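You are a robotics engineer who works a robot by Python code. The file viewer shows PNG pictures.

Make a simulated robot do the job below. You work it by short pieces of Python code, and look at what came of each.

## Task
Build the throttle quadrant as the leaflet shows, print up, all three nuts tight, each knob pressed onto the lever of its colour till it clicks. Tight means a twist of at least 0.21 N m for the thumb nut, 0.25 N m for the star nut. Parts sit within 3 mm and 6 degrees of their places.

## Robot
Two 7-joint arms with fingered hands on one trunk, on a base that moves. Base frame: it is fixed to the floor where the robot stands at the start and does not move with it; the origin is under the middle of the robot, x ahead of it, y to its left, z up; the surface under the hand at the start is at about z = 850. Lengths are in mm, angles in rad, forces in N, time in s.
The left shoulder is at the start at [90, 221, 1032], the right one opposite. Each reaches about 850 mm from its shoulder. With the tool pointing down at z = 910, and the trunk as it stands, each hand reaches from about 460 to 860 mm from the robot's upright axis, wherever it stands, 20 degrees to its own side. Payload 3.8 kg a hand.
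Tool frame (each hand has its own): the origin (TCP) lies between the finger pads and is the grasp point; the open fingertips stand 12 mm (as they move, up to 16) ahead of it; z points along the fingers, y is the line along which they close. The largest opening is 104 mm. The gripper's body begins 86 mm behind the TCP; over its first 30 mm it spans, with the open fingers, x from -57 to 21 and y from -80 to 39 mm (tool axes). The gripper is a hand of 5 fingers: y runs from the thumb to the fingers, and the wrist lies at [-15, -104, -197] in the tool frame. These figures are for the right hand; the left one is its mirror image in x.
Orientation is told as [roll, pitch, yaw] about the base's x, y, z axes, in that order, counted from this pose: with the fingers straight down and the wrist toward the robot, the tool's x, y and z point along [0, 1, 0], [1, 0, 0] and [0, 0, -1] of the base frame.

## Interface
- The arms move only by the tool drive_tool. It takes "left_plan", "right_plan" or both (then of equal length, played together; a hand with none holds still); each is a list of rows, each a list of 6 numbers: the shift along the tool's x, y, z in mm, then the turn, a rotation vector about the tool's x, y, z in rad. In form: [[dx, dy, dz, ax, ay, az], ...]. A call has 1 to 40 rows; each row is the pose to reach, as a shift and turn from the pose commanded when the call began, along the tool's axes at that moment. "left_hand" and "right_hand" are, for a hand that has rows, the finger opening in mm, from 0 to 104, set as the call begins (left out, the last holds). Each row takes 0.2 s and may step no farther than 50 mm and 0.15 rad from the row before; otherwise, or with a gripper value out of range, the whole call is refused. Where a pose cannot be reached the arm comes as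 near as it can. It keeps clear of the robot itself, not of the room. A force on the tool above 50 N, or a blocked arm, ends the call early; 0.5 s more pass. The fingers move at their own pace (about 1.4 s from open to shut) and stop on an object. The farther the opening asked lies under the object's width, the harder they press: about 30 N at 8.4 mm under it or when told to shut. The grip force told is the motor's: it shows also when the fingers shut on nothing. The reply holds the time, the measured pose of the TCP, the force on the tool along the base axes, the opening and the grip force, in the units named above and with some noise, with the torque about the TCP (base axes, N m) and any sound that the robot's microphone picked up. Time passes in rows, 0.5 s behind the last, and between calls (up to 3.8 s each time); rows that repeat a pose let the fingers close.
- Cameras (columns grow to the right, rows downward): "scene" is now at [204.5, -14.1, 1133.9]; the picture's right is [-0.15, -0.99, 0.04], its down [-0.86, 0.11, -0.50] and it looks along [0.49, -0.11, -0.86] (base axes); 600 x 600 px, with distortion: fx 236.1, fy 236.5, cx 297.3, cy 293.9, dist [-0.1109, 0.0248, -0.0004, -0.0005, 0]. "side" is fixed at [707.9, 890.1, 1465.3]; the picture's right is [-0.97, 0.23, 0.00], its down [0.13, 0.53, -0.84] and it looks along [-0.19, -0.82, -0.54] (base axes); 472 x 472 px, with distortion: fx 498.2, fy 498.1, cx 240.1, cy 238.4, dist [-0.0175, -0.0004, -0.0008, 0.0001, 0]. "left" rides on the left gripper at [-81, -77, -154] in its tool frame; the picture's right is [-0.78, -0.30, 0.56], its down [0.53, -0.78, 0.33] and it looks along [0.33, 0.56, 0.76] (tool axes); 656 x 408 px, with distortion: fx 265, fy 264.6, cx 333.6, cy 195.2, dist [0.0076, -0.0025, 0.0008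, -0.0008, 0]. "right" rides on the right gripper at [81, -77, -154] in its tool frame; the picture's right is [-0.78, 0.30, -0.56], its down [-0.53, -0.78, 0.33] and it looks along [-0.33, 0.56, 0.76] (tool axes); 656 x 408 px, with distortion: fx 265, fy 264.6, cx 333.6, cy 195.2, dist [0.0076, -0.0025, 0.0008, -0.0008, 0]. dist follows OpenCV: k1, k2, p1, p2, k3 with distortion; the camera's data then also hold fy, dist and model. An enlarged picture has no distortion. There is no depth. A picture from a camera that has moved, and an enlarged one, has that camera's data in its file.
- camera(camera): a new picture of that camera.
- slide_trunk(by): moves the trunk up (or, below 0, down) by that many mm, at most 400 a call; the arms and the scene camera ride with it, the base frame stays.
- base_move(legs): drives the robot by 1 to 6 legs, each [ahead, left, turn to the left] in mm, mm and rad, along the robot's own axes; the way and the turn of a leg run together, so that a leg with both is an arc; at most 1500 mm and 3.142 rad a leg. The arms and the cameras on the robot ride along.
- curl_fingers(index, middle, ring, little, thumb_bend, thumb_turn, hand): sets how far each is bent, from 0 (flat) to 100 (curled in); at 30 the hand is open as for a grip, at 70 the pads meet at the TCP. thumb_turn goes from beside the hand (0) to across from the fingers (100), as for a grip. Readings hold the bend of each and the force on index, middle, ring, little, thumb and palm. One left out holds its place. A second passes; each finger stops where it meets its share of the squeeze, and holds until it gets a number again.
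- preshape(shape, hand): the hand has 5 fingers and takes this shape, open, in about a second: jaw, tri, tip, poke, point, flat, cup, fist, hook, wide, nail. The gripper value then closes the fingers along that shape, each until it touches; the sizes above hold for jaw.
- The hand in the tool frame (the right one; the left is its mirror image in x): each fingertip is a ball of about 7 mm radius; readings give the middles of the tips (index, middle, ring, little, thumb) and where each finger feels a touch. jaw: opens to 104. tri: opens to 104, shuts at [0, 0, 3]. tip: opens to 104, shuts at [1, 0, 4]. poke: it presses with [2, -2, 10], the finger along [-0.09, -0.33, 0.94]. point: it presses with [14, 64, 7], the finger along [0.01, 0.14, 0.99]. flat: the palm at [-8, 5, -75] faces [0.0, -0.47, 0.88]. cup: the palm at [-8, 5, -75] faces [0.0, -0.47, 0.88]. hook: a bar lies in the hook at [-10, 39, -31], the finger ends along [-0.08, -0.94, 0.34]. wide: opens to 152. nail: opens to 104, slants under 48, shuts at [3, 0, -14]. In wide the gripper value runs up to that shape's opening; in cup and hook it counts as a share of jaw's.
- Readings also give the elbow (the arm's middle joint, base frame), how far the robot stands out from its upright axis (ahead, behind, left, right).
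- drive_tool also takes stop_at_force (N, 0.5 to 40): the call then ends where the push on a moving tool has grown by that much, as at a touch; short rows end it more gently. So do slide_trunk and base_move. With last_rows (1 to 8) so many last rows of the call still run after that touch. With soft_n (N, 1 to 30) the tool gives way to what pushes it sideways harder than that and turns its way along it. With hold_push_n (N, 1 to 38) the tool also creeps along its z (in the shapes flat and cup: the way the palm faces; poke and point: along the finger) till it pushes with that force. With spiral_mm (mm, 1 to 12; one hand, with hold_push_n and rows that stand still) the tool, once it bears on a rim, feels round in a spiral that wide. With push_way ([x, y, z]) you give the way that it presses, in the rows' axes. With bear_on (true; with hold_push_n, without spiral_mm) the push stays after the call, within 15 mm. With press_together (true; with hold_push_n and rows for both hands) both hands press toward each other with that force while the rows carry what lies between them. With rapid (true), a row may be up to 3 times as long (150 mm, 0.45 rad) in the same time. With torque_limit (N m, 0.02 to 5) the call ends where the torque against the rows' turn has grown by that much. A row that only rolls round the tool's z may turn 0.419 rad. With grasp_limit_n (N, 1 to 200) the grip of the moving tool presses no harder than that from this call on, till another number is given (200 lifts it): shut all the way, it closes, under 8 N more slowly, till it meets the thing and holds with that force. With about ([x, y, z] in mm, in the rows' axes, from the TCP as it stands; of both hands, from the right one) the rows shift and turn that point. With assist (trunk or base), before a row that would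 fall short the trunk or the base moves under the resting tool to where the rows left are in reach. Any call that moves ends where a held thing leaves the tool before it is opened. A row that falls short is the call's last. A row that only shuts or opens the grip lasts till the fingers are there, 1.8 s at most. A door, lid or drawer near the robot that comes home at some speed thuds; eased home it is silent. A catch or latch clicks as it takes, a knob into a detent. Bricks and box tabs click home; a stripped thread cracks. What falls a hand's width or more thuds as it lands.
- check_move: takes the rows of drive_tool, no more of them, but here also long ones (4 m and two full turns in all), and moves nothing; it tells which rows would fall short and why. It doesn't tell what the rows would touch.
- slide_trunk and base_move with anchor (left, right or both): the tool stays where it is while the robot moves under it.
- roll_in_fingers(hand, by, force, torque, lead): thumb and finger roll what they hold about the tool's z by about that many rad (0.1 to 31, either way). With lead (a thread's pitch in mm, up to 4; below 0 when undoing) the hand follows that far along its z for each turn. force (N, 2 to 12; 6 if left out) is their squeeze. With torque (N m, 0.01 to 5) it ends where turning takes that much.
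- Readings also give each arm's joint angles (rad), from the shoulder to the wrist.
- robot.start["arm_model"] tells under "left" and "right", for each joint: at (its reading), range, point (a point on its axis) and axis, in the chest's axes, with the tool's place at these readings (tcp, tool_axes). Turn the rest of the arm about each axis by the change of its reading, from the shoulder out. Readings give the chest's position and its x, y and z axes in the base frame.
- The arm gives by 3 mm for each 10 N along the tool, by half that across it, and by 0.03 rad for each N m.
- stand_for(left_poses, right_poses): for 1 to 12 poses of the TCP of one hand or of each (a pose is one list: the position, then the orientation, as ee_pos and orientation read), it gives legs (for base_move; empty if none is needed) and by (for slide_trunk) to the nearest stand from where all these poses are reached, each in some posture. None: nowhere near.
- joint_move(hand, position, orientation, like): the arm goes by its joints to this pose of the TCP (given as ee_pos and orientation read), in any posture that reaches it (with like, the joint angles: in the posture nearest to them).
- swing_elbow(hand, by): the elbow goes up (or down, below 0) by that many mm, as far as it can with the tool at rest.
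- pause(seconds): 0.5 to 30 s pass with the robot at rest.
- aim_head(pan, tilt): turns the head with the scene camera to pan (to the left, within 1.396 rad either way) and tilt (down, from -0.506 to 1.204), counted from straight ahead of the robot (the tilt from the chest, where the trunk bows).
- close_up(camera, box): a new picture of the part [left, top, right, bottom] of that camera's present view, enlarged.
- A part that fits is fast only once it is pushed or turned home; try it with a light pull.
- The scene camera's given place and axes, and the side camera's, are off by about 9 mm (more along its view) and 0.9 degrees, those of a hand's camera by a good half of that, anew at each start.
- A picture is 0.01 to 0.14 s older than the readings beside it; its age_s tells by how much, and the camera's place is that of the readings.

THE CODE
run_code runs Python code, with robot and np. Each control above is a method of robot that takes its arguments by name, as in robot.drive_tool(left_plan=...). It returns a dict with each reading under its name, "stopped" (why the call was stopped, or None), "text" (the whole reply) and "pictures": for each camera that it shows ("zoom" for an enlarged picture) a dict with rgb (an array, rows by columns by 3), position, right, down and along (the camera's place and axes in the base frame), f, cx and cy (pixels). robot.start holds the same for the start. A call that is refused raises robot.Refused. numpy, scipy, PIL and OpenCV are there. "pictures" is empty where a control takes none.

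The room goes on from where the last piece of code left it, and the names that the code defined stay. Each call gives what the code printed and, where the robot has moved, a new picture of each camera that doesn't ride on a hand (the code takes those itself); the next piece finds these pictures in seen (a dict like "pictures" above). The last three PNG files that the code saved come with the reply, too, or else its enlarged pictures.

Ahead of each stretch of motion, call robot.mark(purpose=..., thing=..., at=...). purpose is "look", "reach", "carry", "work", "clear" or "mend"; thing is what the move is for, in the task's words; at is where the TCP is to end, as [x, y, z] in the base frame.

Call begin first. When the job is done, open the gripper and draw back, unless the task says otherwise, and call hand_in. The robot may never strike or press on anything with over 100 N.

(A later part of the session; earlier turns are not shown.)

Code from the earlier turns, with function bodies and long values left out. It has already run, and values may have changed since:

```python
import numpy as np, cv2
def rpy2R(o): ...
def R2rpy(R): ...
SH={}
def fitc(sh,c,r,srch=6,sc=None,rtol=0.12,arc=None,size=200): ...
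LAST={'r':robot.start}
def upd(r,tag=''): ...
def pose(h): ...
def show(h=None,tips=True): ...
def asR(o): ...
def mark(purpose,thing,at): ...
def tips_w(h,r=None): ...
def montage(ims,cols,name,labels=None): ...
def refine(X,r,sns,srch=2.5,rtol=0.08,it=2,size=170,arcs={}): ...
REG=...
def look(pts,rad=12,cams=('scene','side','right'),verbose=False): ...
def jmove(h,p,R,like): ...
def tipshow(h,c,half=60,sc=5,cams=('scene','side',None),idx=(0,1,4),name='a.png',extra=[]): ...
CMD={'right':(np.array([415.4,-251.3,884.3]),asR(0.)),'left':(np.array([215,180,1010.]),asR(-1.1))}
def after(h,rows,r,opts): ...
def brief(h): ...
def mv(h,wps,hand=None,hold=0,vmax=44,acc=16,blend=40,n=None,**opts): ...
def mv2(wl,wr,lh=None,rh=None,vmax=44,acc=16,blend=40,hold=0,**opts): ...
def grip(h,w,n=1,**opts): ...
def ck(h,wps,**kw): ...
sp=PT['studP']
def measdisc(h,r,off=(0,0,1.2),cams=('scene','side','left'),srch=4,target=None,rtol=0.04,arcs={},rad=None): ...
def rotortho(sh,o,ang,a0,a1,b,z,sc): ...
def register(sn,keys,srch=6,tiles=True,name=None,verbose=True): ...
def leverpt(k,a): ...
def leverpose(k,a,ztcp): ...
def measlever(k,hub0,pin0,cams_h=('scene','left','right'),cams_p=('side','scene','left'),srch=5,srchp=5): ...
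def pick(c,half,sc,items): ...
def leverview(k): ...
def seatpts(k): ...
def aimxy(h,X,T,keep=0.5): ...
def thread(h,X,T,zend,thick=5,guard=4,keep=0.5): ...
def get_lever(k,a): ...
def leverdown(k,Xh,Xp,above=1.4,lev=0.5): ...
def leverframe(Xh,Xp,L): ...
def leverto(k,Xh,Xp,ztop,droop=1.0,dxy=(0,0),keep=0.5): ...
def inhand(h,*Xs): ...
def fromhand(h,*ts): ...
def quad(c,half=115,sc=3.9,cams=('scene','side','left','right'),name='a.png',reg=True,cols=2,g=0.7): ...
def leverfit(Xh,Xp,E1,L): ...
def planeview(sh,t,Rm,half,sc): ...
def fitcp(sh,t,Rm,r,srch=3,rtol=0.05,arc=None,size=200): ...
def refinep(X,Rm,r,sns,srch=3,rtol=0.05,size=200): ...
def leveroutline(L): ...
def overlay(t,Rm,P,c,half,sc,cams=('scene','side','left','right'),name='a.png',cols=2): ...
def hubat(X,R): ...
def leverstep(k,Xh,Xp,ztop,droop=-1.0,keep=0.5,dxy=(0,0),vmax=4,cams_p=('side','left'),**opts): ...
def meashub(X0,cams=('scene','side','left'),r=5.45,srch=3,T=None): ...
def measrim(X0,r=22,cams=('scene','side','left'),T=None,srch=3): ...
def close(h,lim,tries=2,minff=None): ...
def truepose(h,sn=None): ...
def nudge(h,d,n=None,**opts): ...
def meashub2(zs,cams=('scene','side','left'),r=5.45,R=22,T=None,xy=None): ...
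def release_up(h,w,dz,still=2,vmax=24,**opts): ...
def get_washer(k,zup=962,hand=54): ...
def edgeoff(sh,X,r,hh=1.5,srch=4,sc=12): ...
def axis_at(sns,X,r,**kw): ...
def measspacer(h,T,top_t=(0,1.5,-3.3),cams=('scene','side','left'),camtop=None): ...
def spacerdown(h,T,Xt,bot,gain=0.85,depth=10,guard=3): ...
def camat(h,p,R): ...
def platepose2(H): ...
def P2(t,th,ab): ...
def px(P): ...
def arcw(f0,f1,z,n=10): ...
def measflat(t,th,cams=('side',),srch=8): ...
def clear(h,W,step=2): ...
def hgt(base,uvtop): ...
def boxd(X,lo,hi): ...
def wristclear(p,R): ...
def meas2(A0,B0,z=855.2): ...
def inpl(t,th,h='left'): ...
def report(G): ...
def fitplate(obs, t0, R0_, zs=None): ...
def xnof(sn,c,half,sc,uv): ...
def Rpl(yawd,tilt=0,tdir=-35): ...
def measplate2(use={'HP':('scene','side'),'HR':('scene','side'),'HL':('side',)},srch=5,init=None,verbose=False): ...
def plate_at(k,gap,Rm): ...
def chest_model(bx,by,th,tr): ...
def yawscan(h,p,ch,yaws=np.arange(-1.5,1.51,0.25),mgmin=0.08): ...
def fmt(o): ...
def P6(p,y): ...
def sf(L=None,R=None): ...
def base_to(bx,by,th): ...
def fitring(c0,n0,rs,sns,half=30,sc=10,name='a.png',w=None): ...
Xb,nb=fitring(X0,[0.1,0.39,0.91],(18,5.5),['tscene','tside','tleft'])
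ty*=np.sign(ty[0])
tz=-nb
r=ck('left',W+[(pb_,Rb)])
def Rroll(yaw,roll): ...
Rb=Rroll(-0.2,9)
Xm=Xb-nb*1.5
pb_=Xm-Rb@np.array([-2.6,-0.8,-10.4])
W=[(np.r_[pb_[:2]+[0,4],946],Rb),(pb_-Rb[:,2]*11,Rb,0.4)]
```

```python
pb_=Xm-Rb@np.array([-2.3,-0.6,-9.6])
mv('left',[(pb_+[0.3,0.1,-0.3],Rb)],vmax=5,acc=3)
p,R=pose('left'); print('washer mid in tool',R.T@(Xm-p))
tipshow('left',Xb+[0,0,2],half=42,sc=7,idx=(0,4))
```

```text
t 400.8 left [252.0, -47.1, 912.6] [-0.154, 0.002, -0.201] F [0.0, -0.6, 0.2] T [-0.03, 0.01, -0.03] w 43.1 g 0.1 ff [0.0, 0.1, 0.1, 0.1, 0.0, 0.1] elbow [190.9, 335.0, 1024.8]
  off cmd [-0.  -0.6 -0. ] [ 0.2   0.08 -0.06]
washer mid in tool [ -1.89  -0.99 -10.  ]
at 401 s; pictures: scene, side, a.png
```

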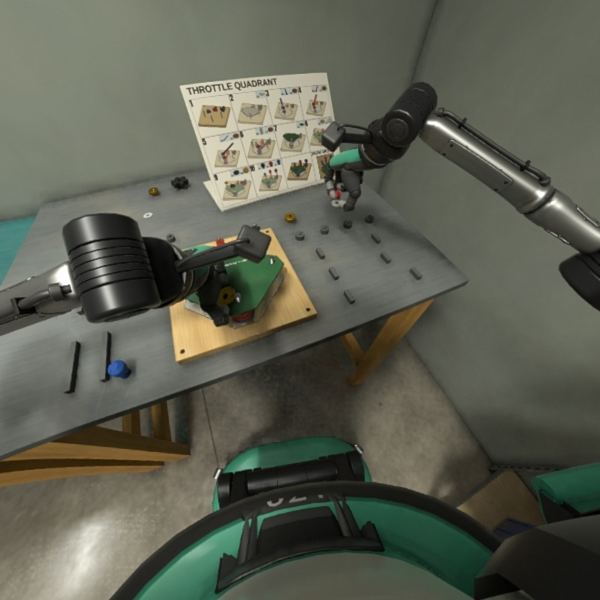

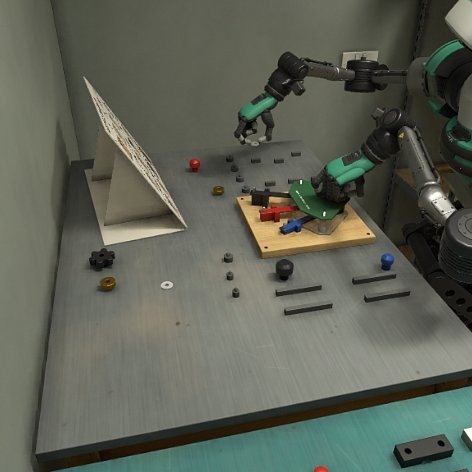

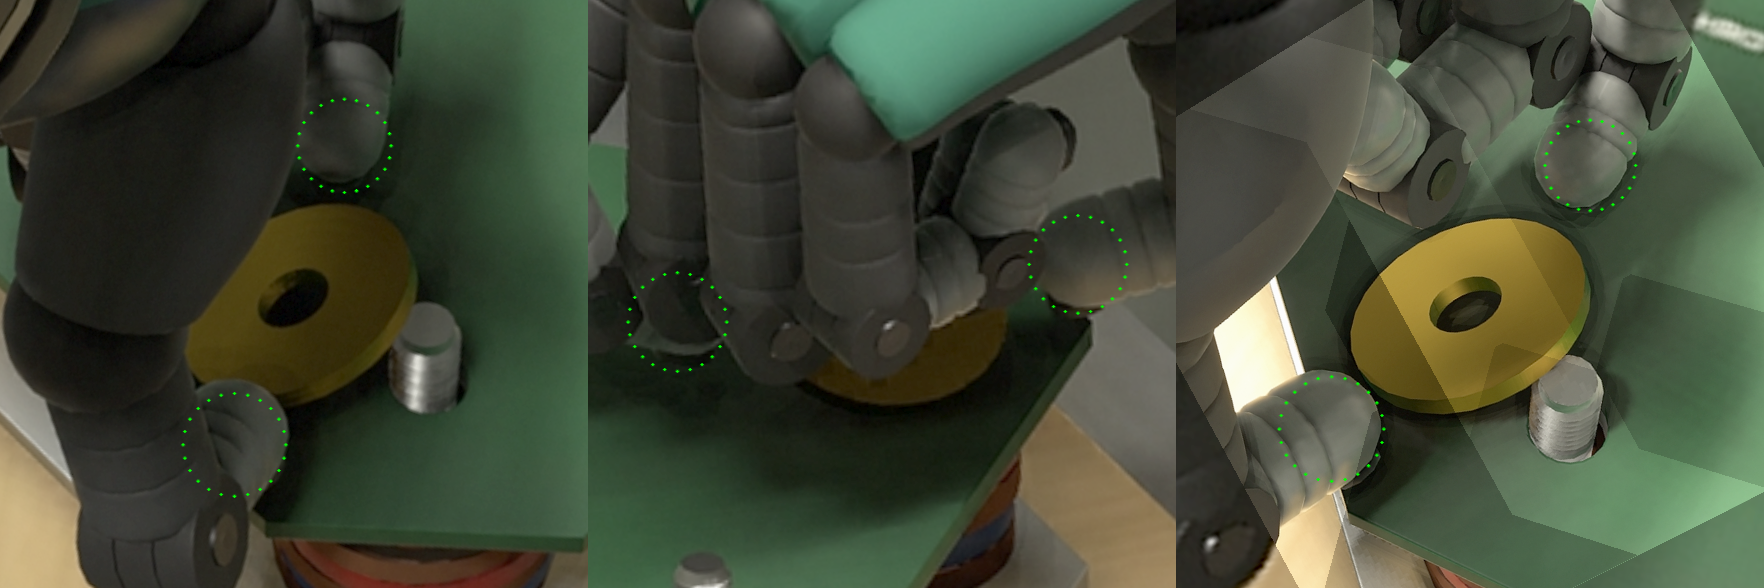

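```python
nudge('left',[-1.1,0.2,-1.7],vmax=2)
r=close('left',6,tries=3,minff=3)
tipshow('left',Xb+[0,0,2],half=42,sc=7,idx=(0,4))
```

```text
t 401.3 left [252.2, -47.5, 911.5] [-0.154, 0.004, -0.201] F [-0.5, -0.3, -0.5] T [0.01, -0.02, 0.02] w 43.1 g 0.0 ff [0.0, 0.0, 0.1, 0.0, 0.0, 0.0] elbow [193.6, 335.6, 1024.9]
  off cmd [ 1.3 -1.2  0.6] [ 0.22  0.19 -0.06]
t 403.6 left [252.1, -47.5, 911.5] [-0.154, 0.004, -0.201] F [-0.05, 0.06, -0.01] T [0.0, 0.02, 0.0] w 0.0 g 6.1 ff [0.1, 0.0, 0.1, 0.0, 0.0, 0.1] elbow [193.6, 335.6, 1024.9]
  off cmd [ 1.2 -1.2  0.6] [ 0.22  0.19 -0.06]
   tips [[-3.7, 4.0, -13.1], [8.7, -3.9, -47.1], [25.4, -6.8, -54.8], [36.5, -8.2, -62.0], [-2.0, -7.7, -13.9]] touch None
t 404.3 left [252.1, -47.5, 911.5] [-0.154, 0.002, -0.201] F [0.26, 0.15, 0.22] T [0.0, -0.01, -0.01] w 0.0 g 5.8 ff [0.0, 0.0, 0.0, 0.1, 0.0, 0.0] elbow [193.6, 335.6, 1024.9]
   tips [[-5.1, 2.7, -14.3], [8.4, -4.0, -53.4], [24.4, -7.0, -61.1], [35.7, -6.7, -67.1], [-2.6, -6.8, -15.5]] touch None
t 405.0 left [252.1, -47.5, 911.5] [-0.154, 0.002, -0.201] F [-0.03, -0.23, 0.18] T [-0.01, -0.03, -0.01] w 0.0 g 5.5 ff [0.1, 0.0, 0.1, 0.1, 0.1, 0.1] elbow [193.6, 335.6, 1024.9]
   tips [[-5.1, 2.7, -14.3], [7.8, -2.5, -58.3], [24.6, -4.7, -64.3], [37.3, -5.0, -70.2], [-2.6, -6.8, -15.5]] touch None
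t 405.4 left [252.1, -47.5, 911.5] [-0.154, 0.004, -0.201] F [0.08, -0.02, -0.06] T [0.01, 0.0, 0.03] w 0.0 g 6.5 ff [0.1, 0.1, 0.0, 0.0, 0.0, 0.0] elbow [193.6, 335.6, 1024.9]
   tips [[-5.1, 2.7, -14.3], [6.9, -1.7, -59.1], [25.0, -5.0, -65.7], [36.6, -5.0, -70.8], [-2.6, -6.8, -15.5]] touch None
at 405 s; pictures: scene, side, a.png
```

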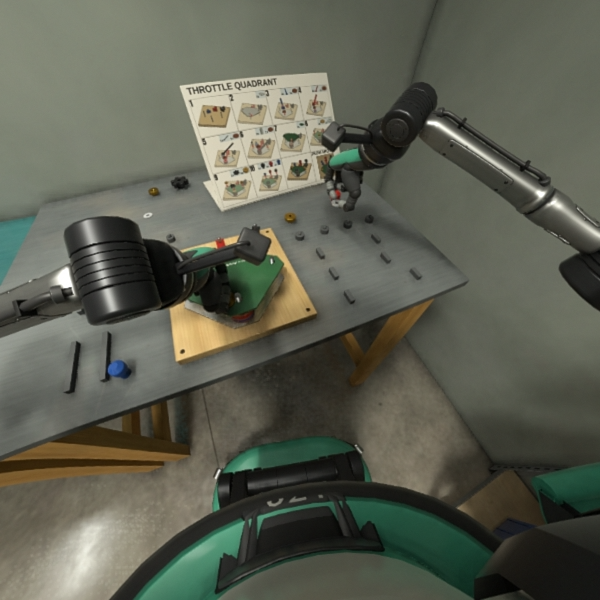

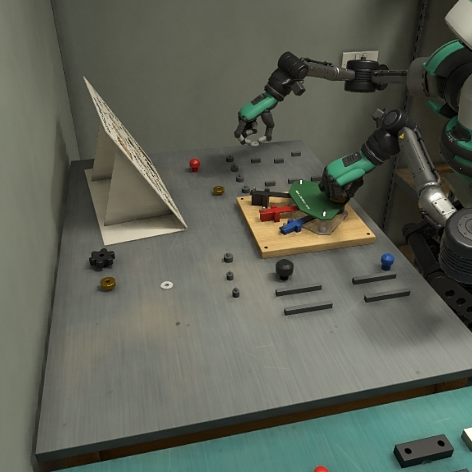

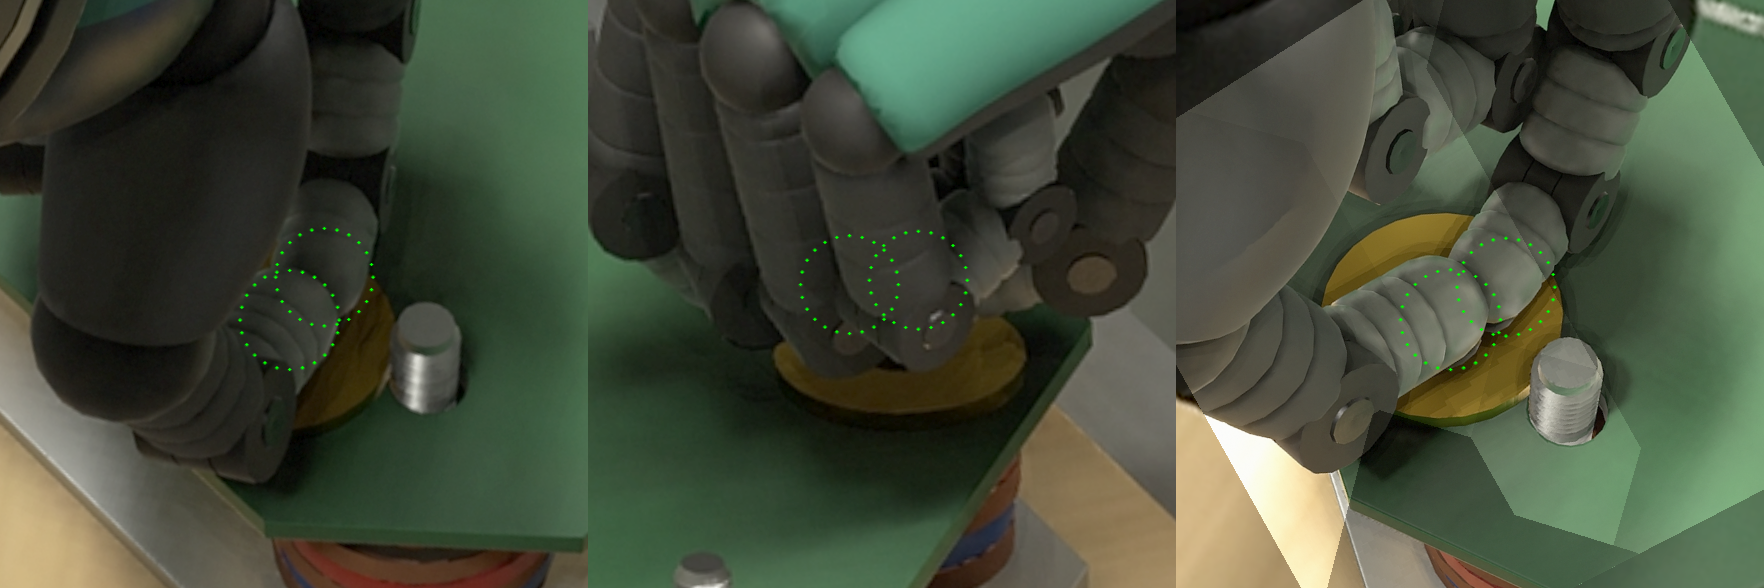

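```python
look([np.array([249,-43,917.])],30,('scene','side','left'))
ims=[]
for sn in('tside','tleft','tscene'):
    cc=np.array([248,-43,917.1]); X_,rr,xn,v=fitc(SH[sn],cc,18,srch=4,rtol=0.0,size=450); print(sn,X_); ims.append(v)
montage(ims,3,'a.png')
for yw in (0.15,0.3,0.45):
    ck('left',[(np.array([248.5,-41,911.]),yw),(np.array([248.5,-41,906.]),yw),(np.array([248.5,-41,930.]),yw),(np.array([245,-63,930.]),yw-0.3)])
```

```text
tside [249.27 -44.64 917.1 ]
tleft [251.76 -41.64 917.1 ]
tscene [250.41 -43.37 917.1 ]
9 rows: every row is in reach
10 rows: every row is in reach
11 rows: every row is in reach
at 405 s; pictures: scene, side, a.png
```

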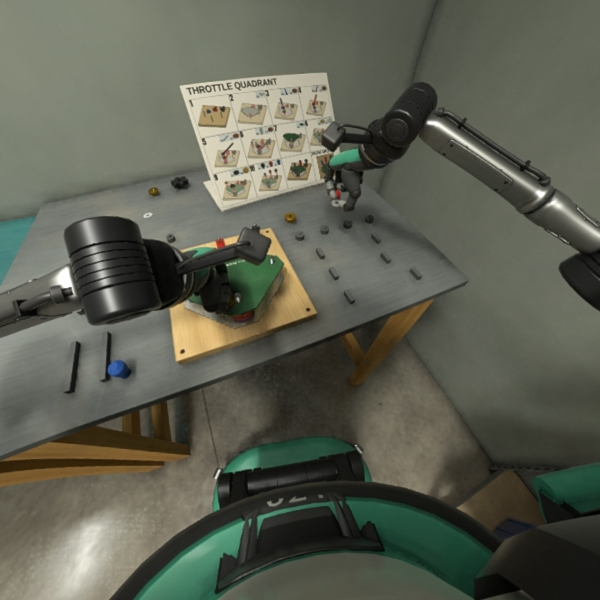

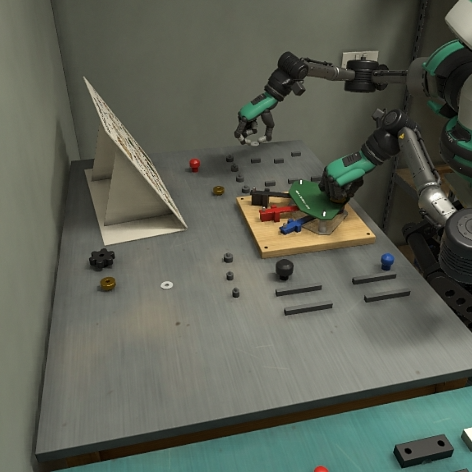

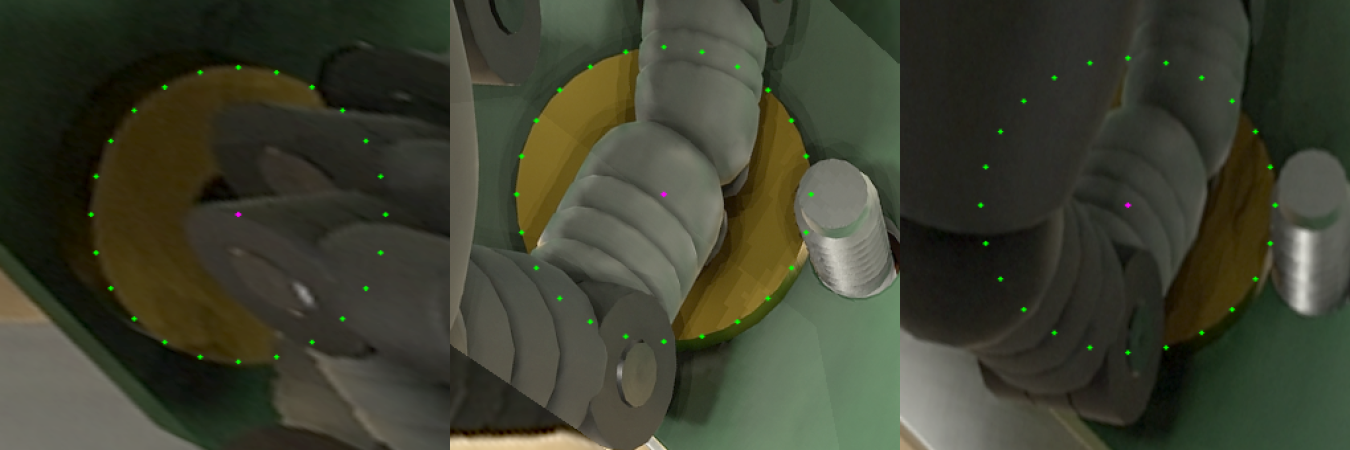

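```python
Xw=np.array([249.9,-43.4,917.]); Rb=asR(0.25); pb_=Xw-Rb@np.array([-2.3,-0.6,0])+[-1.6,0.4,0]; pb_[2]=912.3
mark('mend','brass washer',pb_-[0,0,6])
mv('left',[(pb_,Rb)],hand=44,vmax=24,acc=10,n=6)
print(tips_w('left')[[0,4]],tips_w('left')[[0,4]].mean(0))
tipshow('left',Xw+[0,0,4],half=42,sc=7,idx=(0,4))
```

```text
t 407.7 left [248.6, -41.8, 911.6] [0.002, -0.002, 0.252] F [0.2, -0.7, 0.3] T [0.01, 0.03, -0.02] w 43.1 g 0.0 ff [0.1, 0.1, 0.0, 0.0, 0.1, 0.0] elbow [237.0, 258.5, 1084.4]
  off cmd [ 0.3 -1.2 -0.7] [ 0.14 -0.08  0.11]
[[277.42 -35.54 925.36]
 [219.63 -50.53 926.74]] [248.53 -43.04 926.05]
at 408 s; pictures: scene, side, a.png
```

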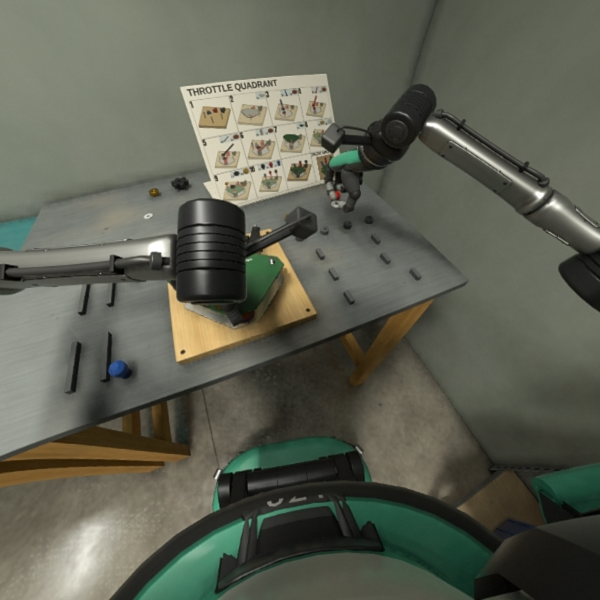

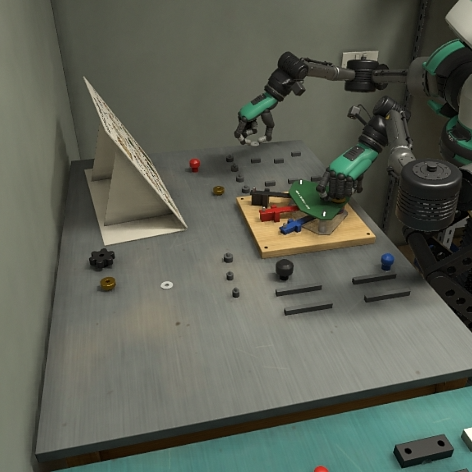

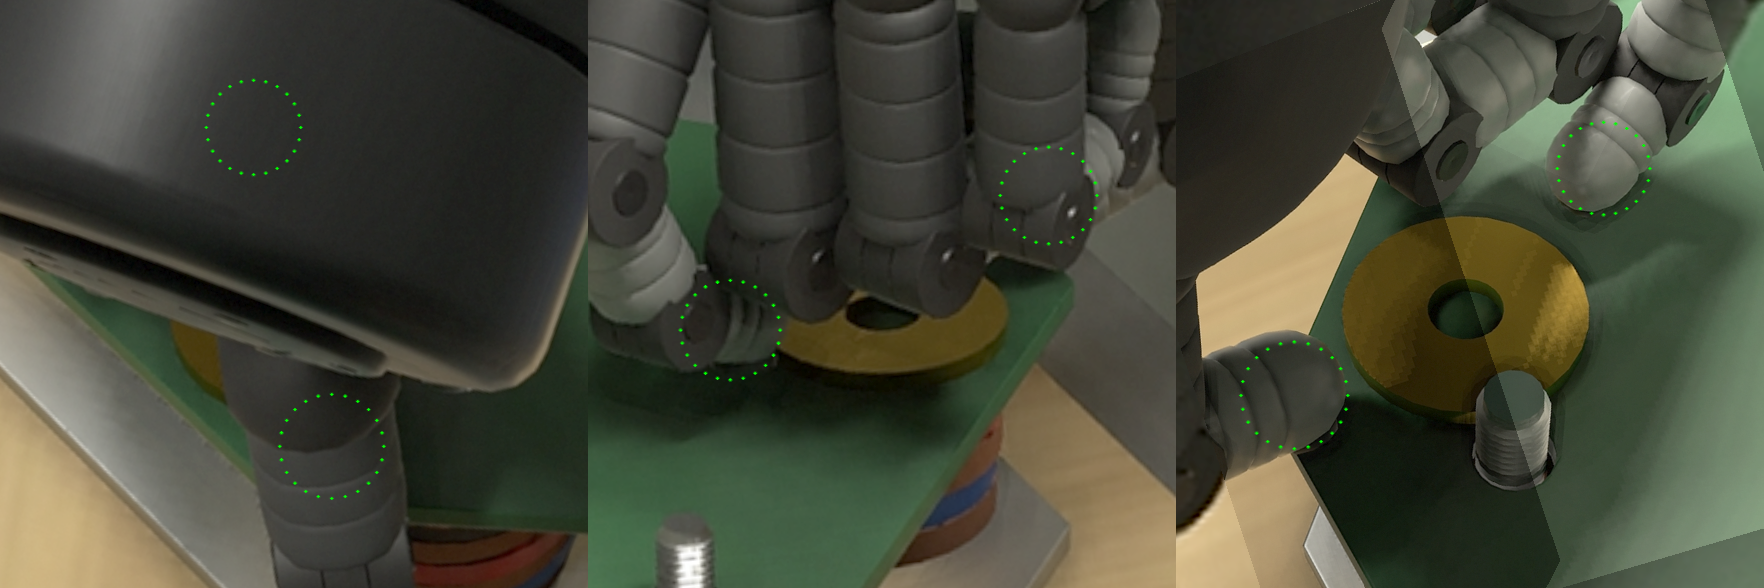

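```python
r=upd(robot.drive_tool(left_plan=[[0.]*6]*5,hold_push_n=3)); brief('left'); print(r['left_fingertips'],r.get('left_touch'))
r=upd(robot.drive_tool(left_plan=[[0.]*6]*4,left_hand=0,grasp_limit_n=6,hold_push_n=3)); brief('left'); print(r['left_fingertips'],r.get('left_touch'))
CMD['left']=pose('left')
tipshow('left',Xw+[0,0,3],half=42,sc=7,idx=(0,4),cams=('side',None))
```

```text
t 408.9 left [248.5, -43.2, 907.5] [0.002, -0.002, 0.252] F [-0.08, -0.09, 0.06] T [0.0, 0.02, -0.05] w 43.1 g 0.0 ff [0.6, 0.0, 0.1, 0.0, 2.3, 0.0] elbow [237.6, 260.3, 1079.9]
[[-1.1, 29.5, -13.7], [7.6, -3.5, -47.4], [24.9, -6.9, -55.9], [37.0, -8.1, -61.9], [-1.2, -30.2, -15.2]] [[-4.7, 25.9, -5.7], None, None, None, [3.3, -23.9, -6.5]]
t 410.3 left [248.6, -41.3, 906.4] [0.002, -0.002, 0.252] F [0.09, 0.24, 2.43] T [0.0, -0.01, 0.0] w 29.6 g 5.2 ff [5.9, 0.1, 0.1, 0.0, 6.3, 0.0] elbow [237.6, 260.3, 1079.9]
[[-1.6, 20.7, -14.1], [8.7, -4.1, -51.1], [24.6, -7.4, -59.4], [35.5, -7.7, -64.9], [-2.1, -24.0, -14.7]] [[-4.0, 17.0, -8.1], None, None, None, [-0.7, -18.3, -7.8]]
at 410 s; pictures: scene, side, a.png
```

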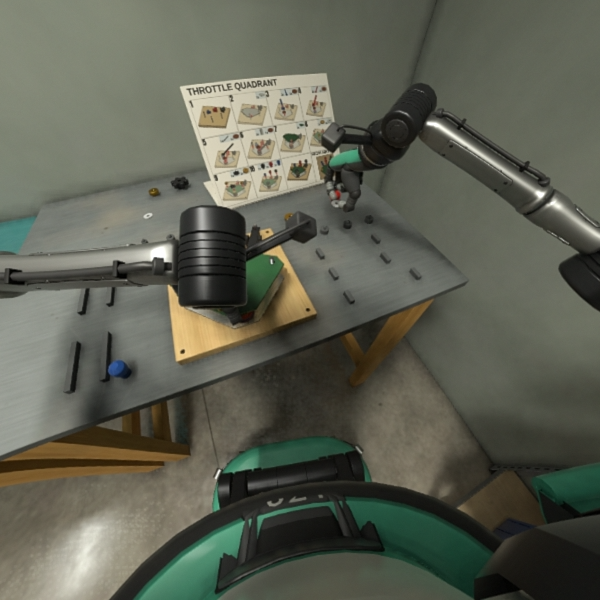

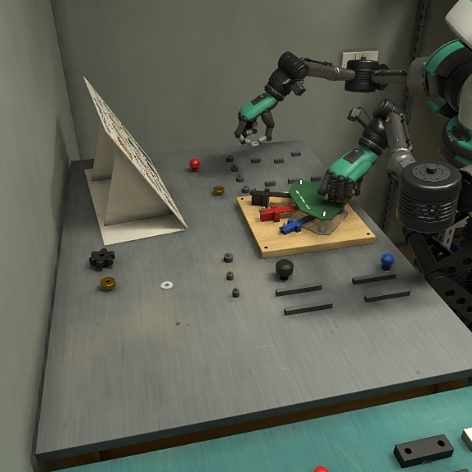

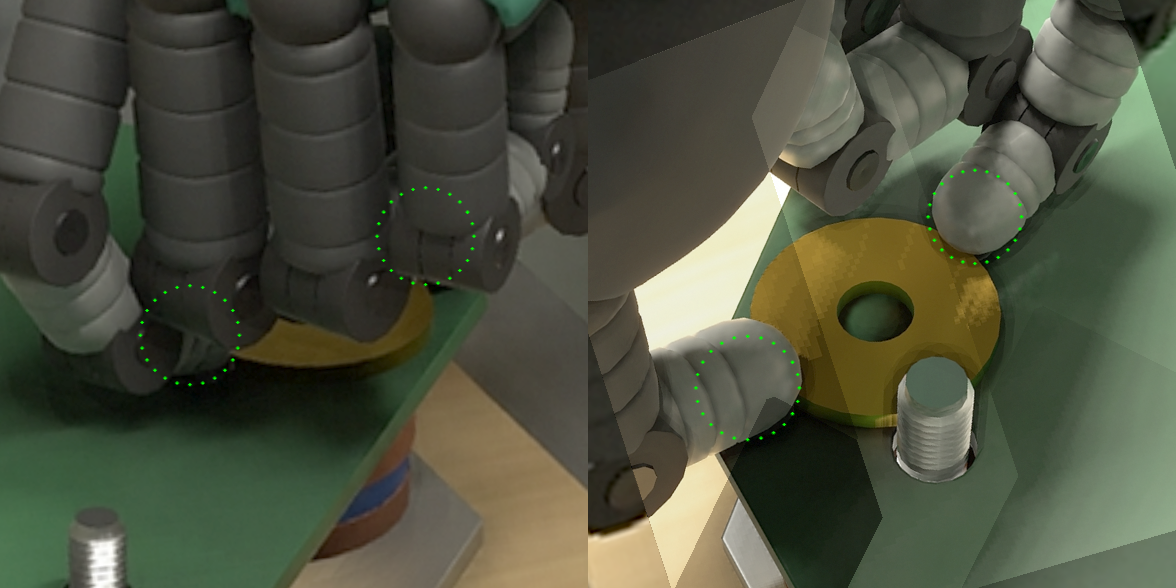

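```python
pc,Rc=CMD['left']; Rn=asR(-0.9); off=np.array([-2.3,-1.3,-10.6])
tg=np.r_[sp[:2],935.3]-Rn@off; mark('carry','brass washer',tg-[0,0,18])
mv('left',[(pc+[0.4,2,6],Rc,0.2),(pc+[0.4,2,23],Rc,0.3),(tg+[0,0,4],Rn),(tg,Rn,0.3)],blend=6)
REG['scene']=['FR','NL','NR','studR','nutR']
X=measdisc('left',5.5,off=off,target=sp,srch=4)
```

```text
t 413.4 left [246.3, -65.9, 925.6] [-0.004, 0.003, -0.898] F [0.2, 0.0, -0.8] T [0.02, 0.0, 0.01] w 28.9 g 2.6 ff [3.3, 0.0, 0.0, 0.1, 3.4, 0.0] elbow [196.0, 355.6, 1109.1]
  off cmd [-0.7 -0.5  0.9] [-0.01  0.29  0.11]
disc [244.08 -66.37 935.25] res [0.9  0.09 0.94] in tool [-2.07 -1.04 -9.64] ('off', array([-0.26, -0.59,  7.19]))
at 413 s; pictures: scene, side, a.png
```

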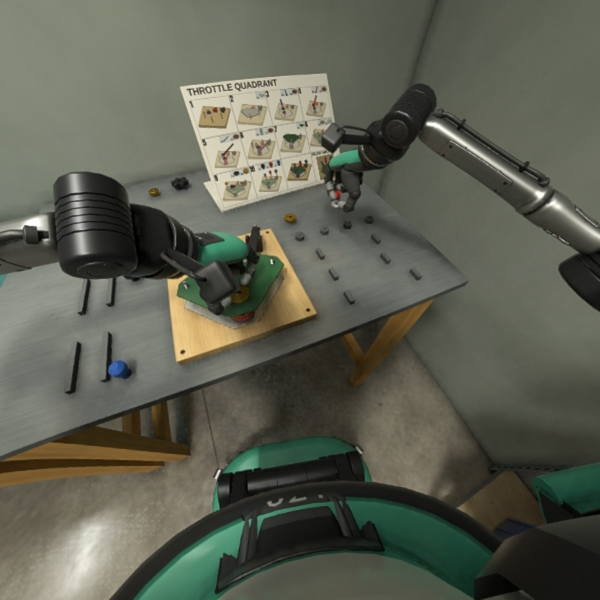

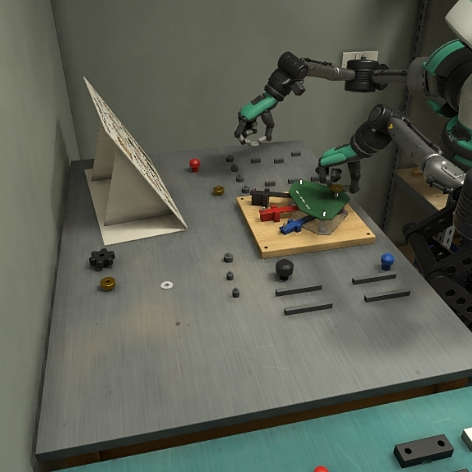

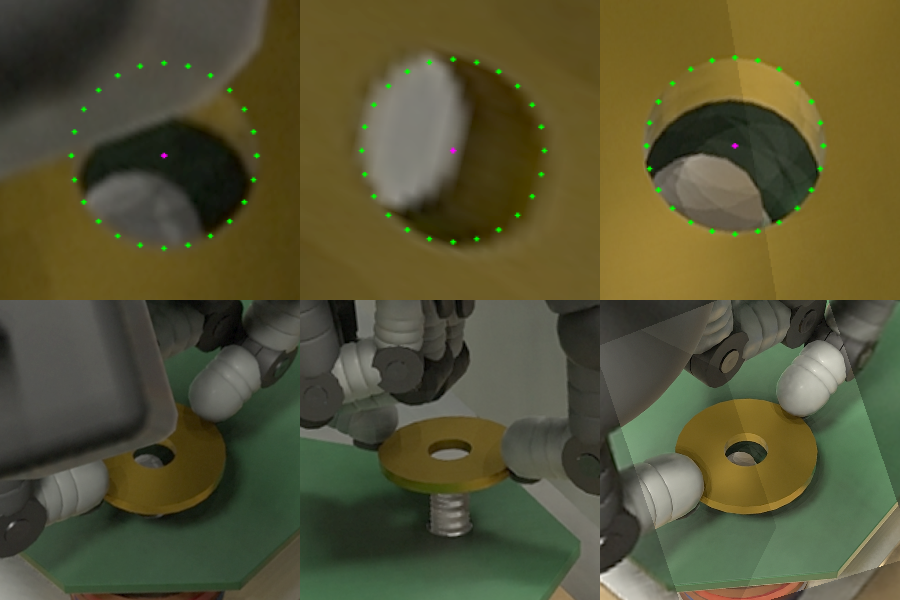

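```python
print(LAST['r']['t'],pose('left')[0])
REG['left']=['FR','NR','studR','NL']
look([X],26,('scene','side','left'),verbose=True)
X1,e,ims,ob=refine(X,5.5,['tside','tleft'],srch=2,rtol=0.03,size=300); print('side+left',X1,e,X1-sp)
X2,e,ims2,ob=refine(X,18,['tscene','tside','tleft'],srch=2,rtol=0.01,size=300); print('rim',X2,e,X2-sp)
montage(ims+ims2,5,'a.png')
```

```text
413.4 [246.3 -65.9 925.6]
tscene err [-0.    0.54 -0.44] [ 0.01  0.07 -0.01] {'FR': (0.6, 0.1), 'NL': (0.7, 0.0), 'NR': (0.8, 0.0), 'studR': (0.6, 0.0), 'nutR': (0.9, 0.1)}
tleft err [ 1.23 -1.51 -1.45] [0.08 0.05 0.08] {'FR': (2.7, 0.0), 'NR': (2.9, 0.1), 'studR': (2.6, 0.2)}
side+left [243.57 -67.25 934.77] [0.02 0.02] [-0.77 -1.47  6.71]
rim [243.28 -67.35 933.96] [0.2  0.45 0.28] [-1.06 -1.57  5.9 ]
at 413 s; pictures: a.png
```

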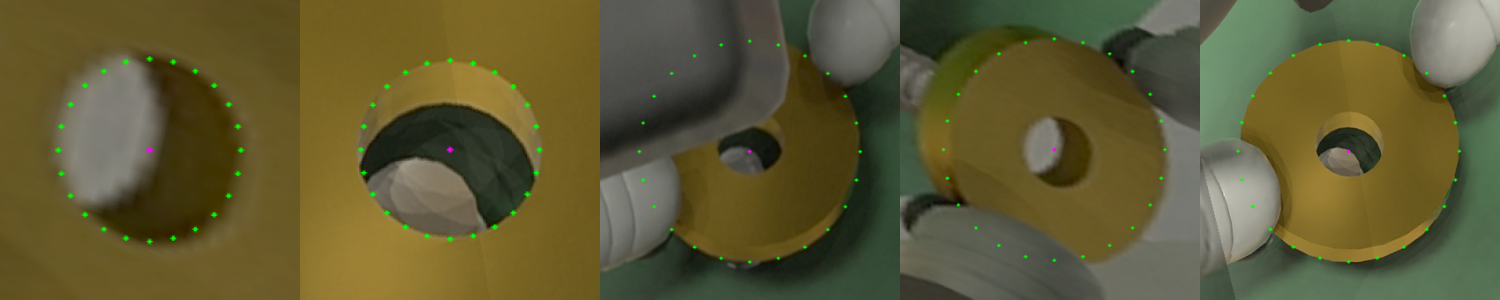

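```python
import inspect
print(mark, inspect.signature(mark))
print(REG.keys(), {k:len(v) for k,v in REG.items()})
sp=np.array([244.34,-65.78,928.06])
nudge('left',(0.7,1.3,-2.3),stop_at_force=4)
X=measdisc('left',5.5,off=(-2.1,-1.0,-9.6),cams=('side','left'),srch=2.5,target=sp,rad=40)
```

```text
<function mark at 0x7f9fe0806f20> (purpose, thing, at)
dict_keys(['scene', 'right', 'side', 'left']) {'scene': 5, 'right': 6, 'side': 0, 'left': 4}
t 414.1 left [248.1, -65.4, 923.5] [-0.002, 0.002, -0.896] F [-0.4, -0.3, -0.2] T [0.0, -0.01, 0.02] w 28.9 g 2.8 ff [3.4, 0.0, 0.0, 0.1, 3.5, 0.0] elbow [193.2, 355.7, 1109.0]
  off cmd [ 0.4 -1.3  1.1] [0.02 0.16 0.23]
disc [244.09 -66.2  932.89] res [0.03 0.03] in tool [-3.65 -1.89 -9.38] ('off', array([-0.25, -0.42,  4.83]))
at 414 s; pictures: scene, side, a.png
```

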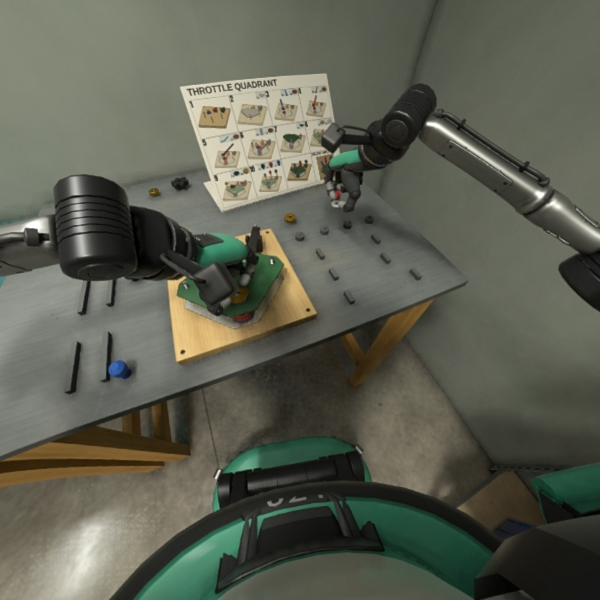

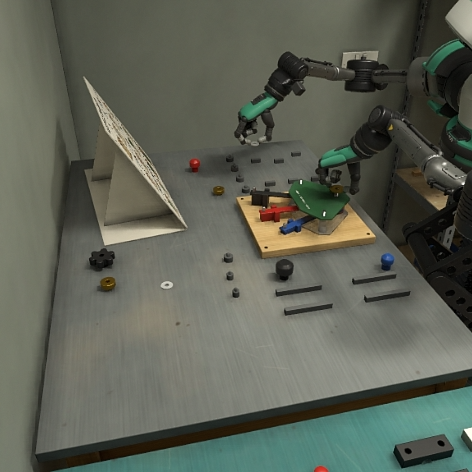

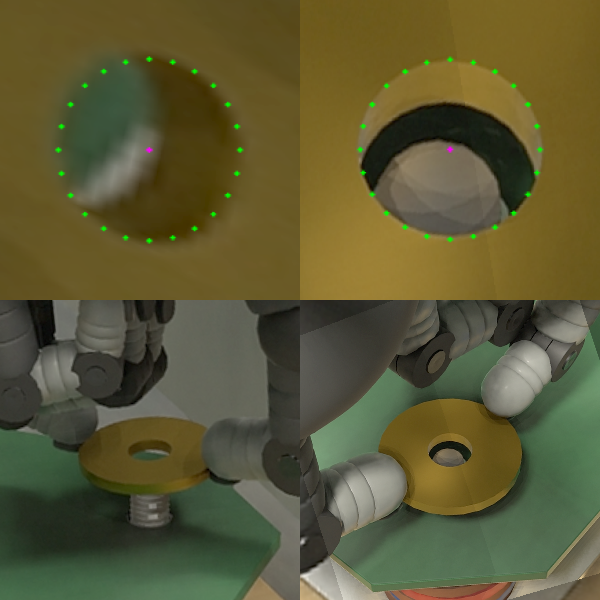

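```python
pc,Rc=CMD['left']
r=mv('left',[(pc+[0.2,0.35,-1.5],Rc,0.5),(pc+[0.2,0.35,-7],Rc,0.6),(pc+[0.2,0.35,-15.0],Rc)],vmax=4,acc=3,blend=0.5,stop_at_force=3)
p,R=pose('left')
quad([244.3,-65.8,920],half=40,sc=7,cams=('side','left'))
```

```text
t 415.8 left [246.9, -64.3, 908.0] [-0.002, 0.002, -0.896] F [0.2, -0.3, 0.1] T [0.01, 0.02, 0.02] w 28.9 g 3.2 ff [3.6, 0.0, 0.1, 0.1, 3.3, 0.0] elbow [193.7, 358.8, 1102.6]
  off cmd [-1.  -0.6  0.6] [0.02 0.16 0.23]
at 416 s; pictures: scene, side, a.png
```

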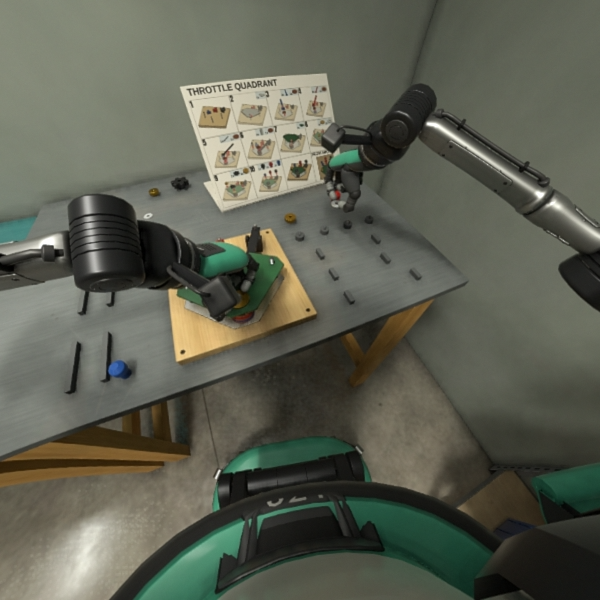

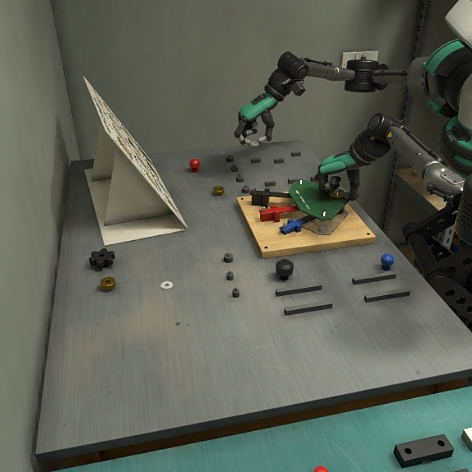

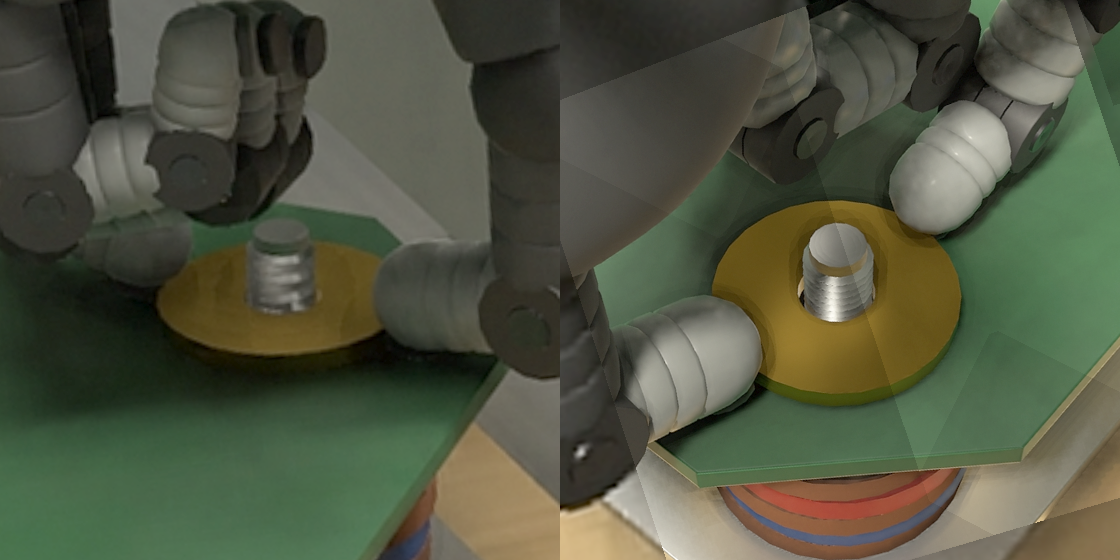

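```python
sL=np.array([306.76,12.81,926.0]); sR=np.array([305.83,-145.09,926.0])
pcL,RcL=CMD['left']; pcR,RcR=CMD['right']
yawL=-0.3; RL=asR(yawL)
wl=np.array([667.5,101.5,853.1])
tcpL=np.r_[wl[:2]-(RL@np.array([-2.3,-0.7,0]))[:2],862]
WL=[(pcL+[0,0,45],RcL),(np.r_[330,10,975],asR(-0.8)),(np.r_[600,90,920],RL),(tcpL,RL)]
clear('left',WL,2)
RRr=asR(0.3)
tcpR=np.r_[sR[:2]-(RRr@np.array([2.5,-1,0]))[:2],926+2+4-9.5]
WR=[(pcR+[0,0,0.1],RcR),(np.r_[tcpR[:2],945],RRr),(tcpR,RRr)]
print(tcpR)
clear('right',WR,2)
```

```text
0 tcp [248. -64. 915.] wrist [ 195.   27. 1112.] cam [ 137.  -54. 1069.] err 0.0 mg 0.11 elbow [ 194.  357. 1103.]
2 tcp [270. -44. 958.] wrist [ 215.   45. 1155.] cam [ 158.  -37. 1112.] err 0.0 mg 0.15 elbow [ 183.  371. 1116.]
4 tcp [336.   9. 971.] wrist [ 273.   93. 1168.] cam [ 225.    6. 1125.] err 0.0 mg 0.29 elbow [ 158.  397. 1115.]
6 tcp [417.  36. 957.] wrist [ 342.  110. 1154.] cam [ 307.   17. 1111.] err 0.0 mg 0.53 elbow [ 169.  386. 1107.]
8 tcp [498.  60. 941.] wrist [ 413.  122. 1138.] cam [ 392.   24. 1095.] err 0.0 mg 0.83 elbow [ 190.  361. 1097.]
10 tcp [579.  84. 923.] wrist [ 486.  133. 1120.] cam [ 479.   33. 1077.] err 0.0 mg 0.93 elbow [ 216.  320. 1090.]
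12 tcp [646.  99. 882.] wrist [ 551.  144. 1079.] cam [ 548.   44. 1036.] err 0.0 mg 0.78 elbow [ 240.  256. 1077.]
14 tcp [669. 103. 862.] wrist [ 574.  149. 1059.] cam [ 571.   49. 1016.] err 0.0 mg 0.42 elbow [ 249.  205. 1076.]
14 tcp [669. 103. 862.] wrist [ 574.  149. 1059.] cam [ 571.   49. 1016.] err 0.0 mg 0.42 elbow [ 249.  205. 1076.]
[ 1.57  0.42 -1.21  0.46  1.28 -0.9  -0.05]
[ 307.52 -147.18  922.5 ]
0 tcp [ 377. -314.  950.] wrist [ 274. -330. 1147.] cam [ 299. -233. 1104.] err 0.0 mg 0.69 elbow [   1. -496. 1064.]
2 tcp [ 356. -263.  948.] wrist [ 254. -288. 1145.] cam [ 271. -190. 1102.] err 0.0 mg 0.59 elbow [   9. -492. 1062.]
4 tcp [ 324. -187.  946.] wrist [ 227. -226. 1143.] cam [ 231. -126. 1100.] err 0.0 mg 0.47 elbow [  29. -476. 1060.]
6 tcp [ 308. -147.  929.] wrist [ 213. -192. 1126.] cam [ 210.  -93. 1083.] err 0.0 mg 0.42 elbow [  42. -465. 1055.]
7 tcp [ 308. -147.  922.] wrist [ 213. -192. 1120.] cam [ 210.  -93. 1076.] err 0.0 mg 0.42 elbow [  41. -466. 1054.]
[ 1.45  0.69 -1.26  2.09  0.97 -1.33  0.81]
at 416 s; pictures: none, as the robot has not moved
```

```python
mark('clear','brass washer',pcL+[0,0,40])
release_up('left',42,35,still=2)
pcL,RcL=CMD['left']
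WL=[(np.r_[300,-15,972],asR(-0.8)),(np.r_[600,90,920],RL),(tcpL,RL)]
WR=[(np.r_[tcpR[:2],945],RRr),(tcpR,RRr)]
mark('reach','white washer (left hand), while the right carries its white washer to the right stud',tcpL)
mv2(WL,WR,lh=34)
quad([244.3,-65.8,917],half=40,sc=7,cams=('side','scene'),name='b.png',reg=False)
```

```text
t 418.3 left [247.4, -63.8, 942.2] [-0.002, 0.002, -0.896] F [0.4, -0.4, 0.0] T [-0.03, 0.0, 0.0] w 41.5 g 0.1 ff [0.0, 0.0, 0.0, 0.0, 0.0, 0.1] elbow [195.1, 358.1, 1116.8]
  off cmd [-0.5 -0.1 -0.2] [0.02 0.16 0.23]
t 421.6 left [666.6, 102.4, 862.0] [-0.005, 0.001, -0.302] F [0.1, -0.5, -0.7] T [-0.01, 0.0, -0.01] w 34.0 g 0.1 ff [0.0, 0.0, 0.1, 0.0, 0.0, 0.0] elbow [247.3, 205.5, 1085.4]
  off cmd [-2.2 -1.1  0. ] [-0.26  0.14 -0.11]
t 421.6 right [307.3, -145.7, 922.4] [0.003, 0.0, 0.298] F [-0.4, 0.5, 0.0] T [-0.03, -0.03, 0.01] w 16.3 g 5.4 ff [6.0, 0.0, 0.0, 0.0, 6.0, 0.0] elbow [40.4, -459.2, 1041.9]
  off cmd [-0.2  1.5 -0.1] [ 0.16  0.05 -0.11]
at 422 s; pictures: scene, side, b.png
```

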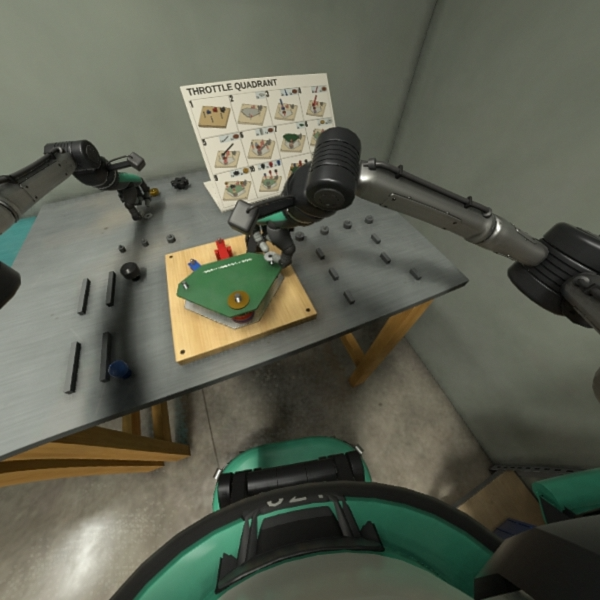

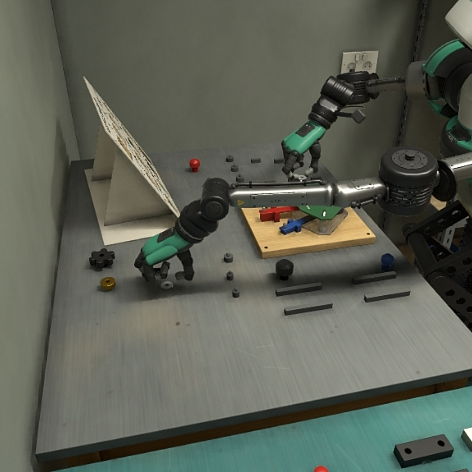

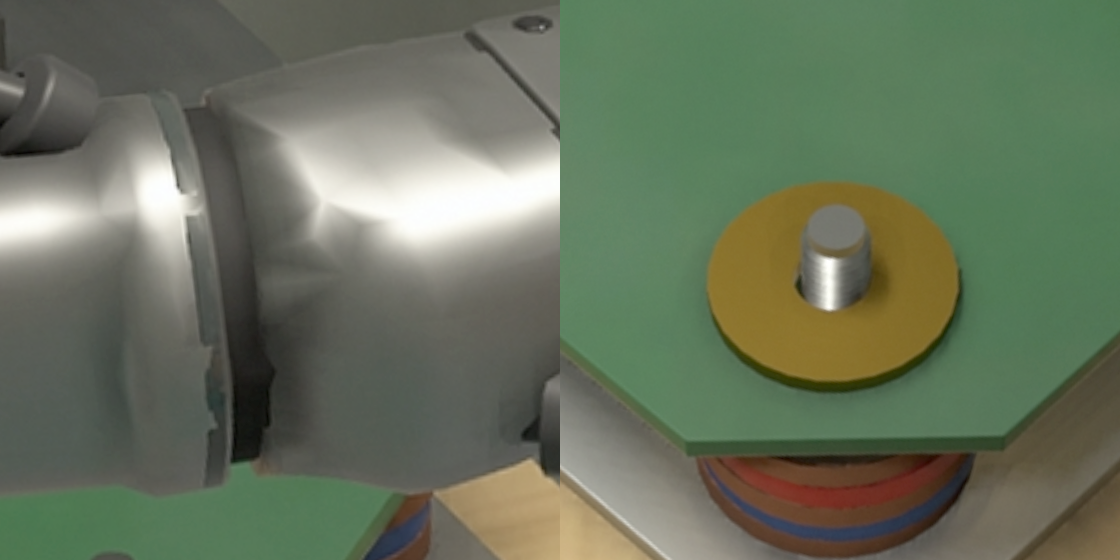

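```python
print({k:[x if isinstance(x,str) else x for x in v] for k,v in REG.items()})
p,R=pose('right'); X=p+R@np.array([2.5,-1,-10])
quad(X,half=35,sc=6,cams=('scene','side','right'),cols=3,reg=False,name='b.png')
quad(wl,half=35,sc=6,cams=('scene','side','left'),cols=3,reg=False,name='c.png')
```

```text
(h, c, half=60, sc=5, cams=('scene', 'side', None), idx=(0, 1, 4), name='a.png', extra=[])
{'scene': ['FR', 'NL', 'NR', 'studR', 'nutR'], 'right': ['FL', 'FR', 'NL', 'NR', 'studR', 'studP'], 'side': [], 'left': ['FR', 'NR', 'studR', 'NL']}
at 422 s; pictures: b.png, c.png
```

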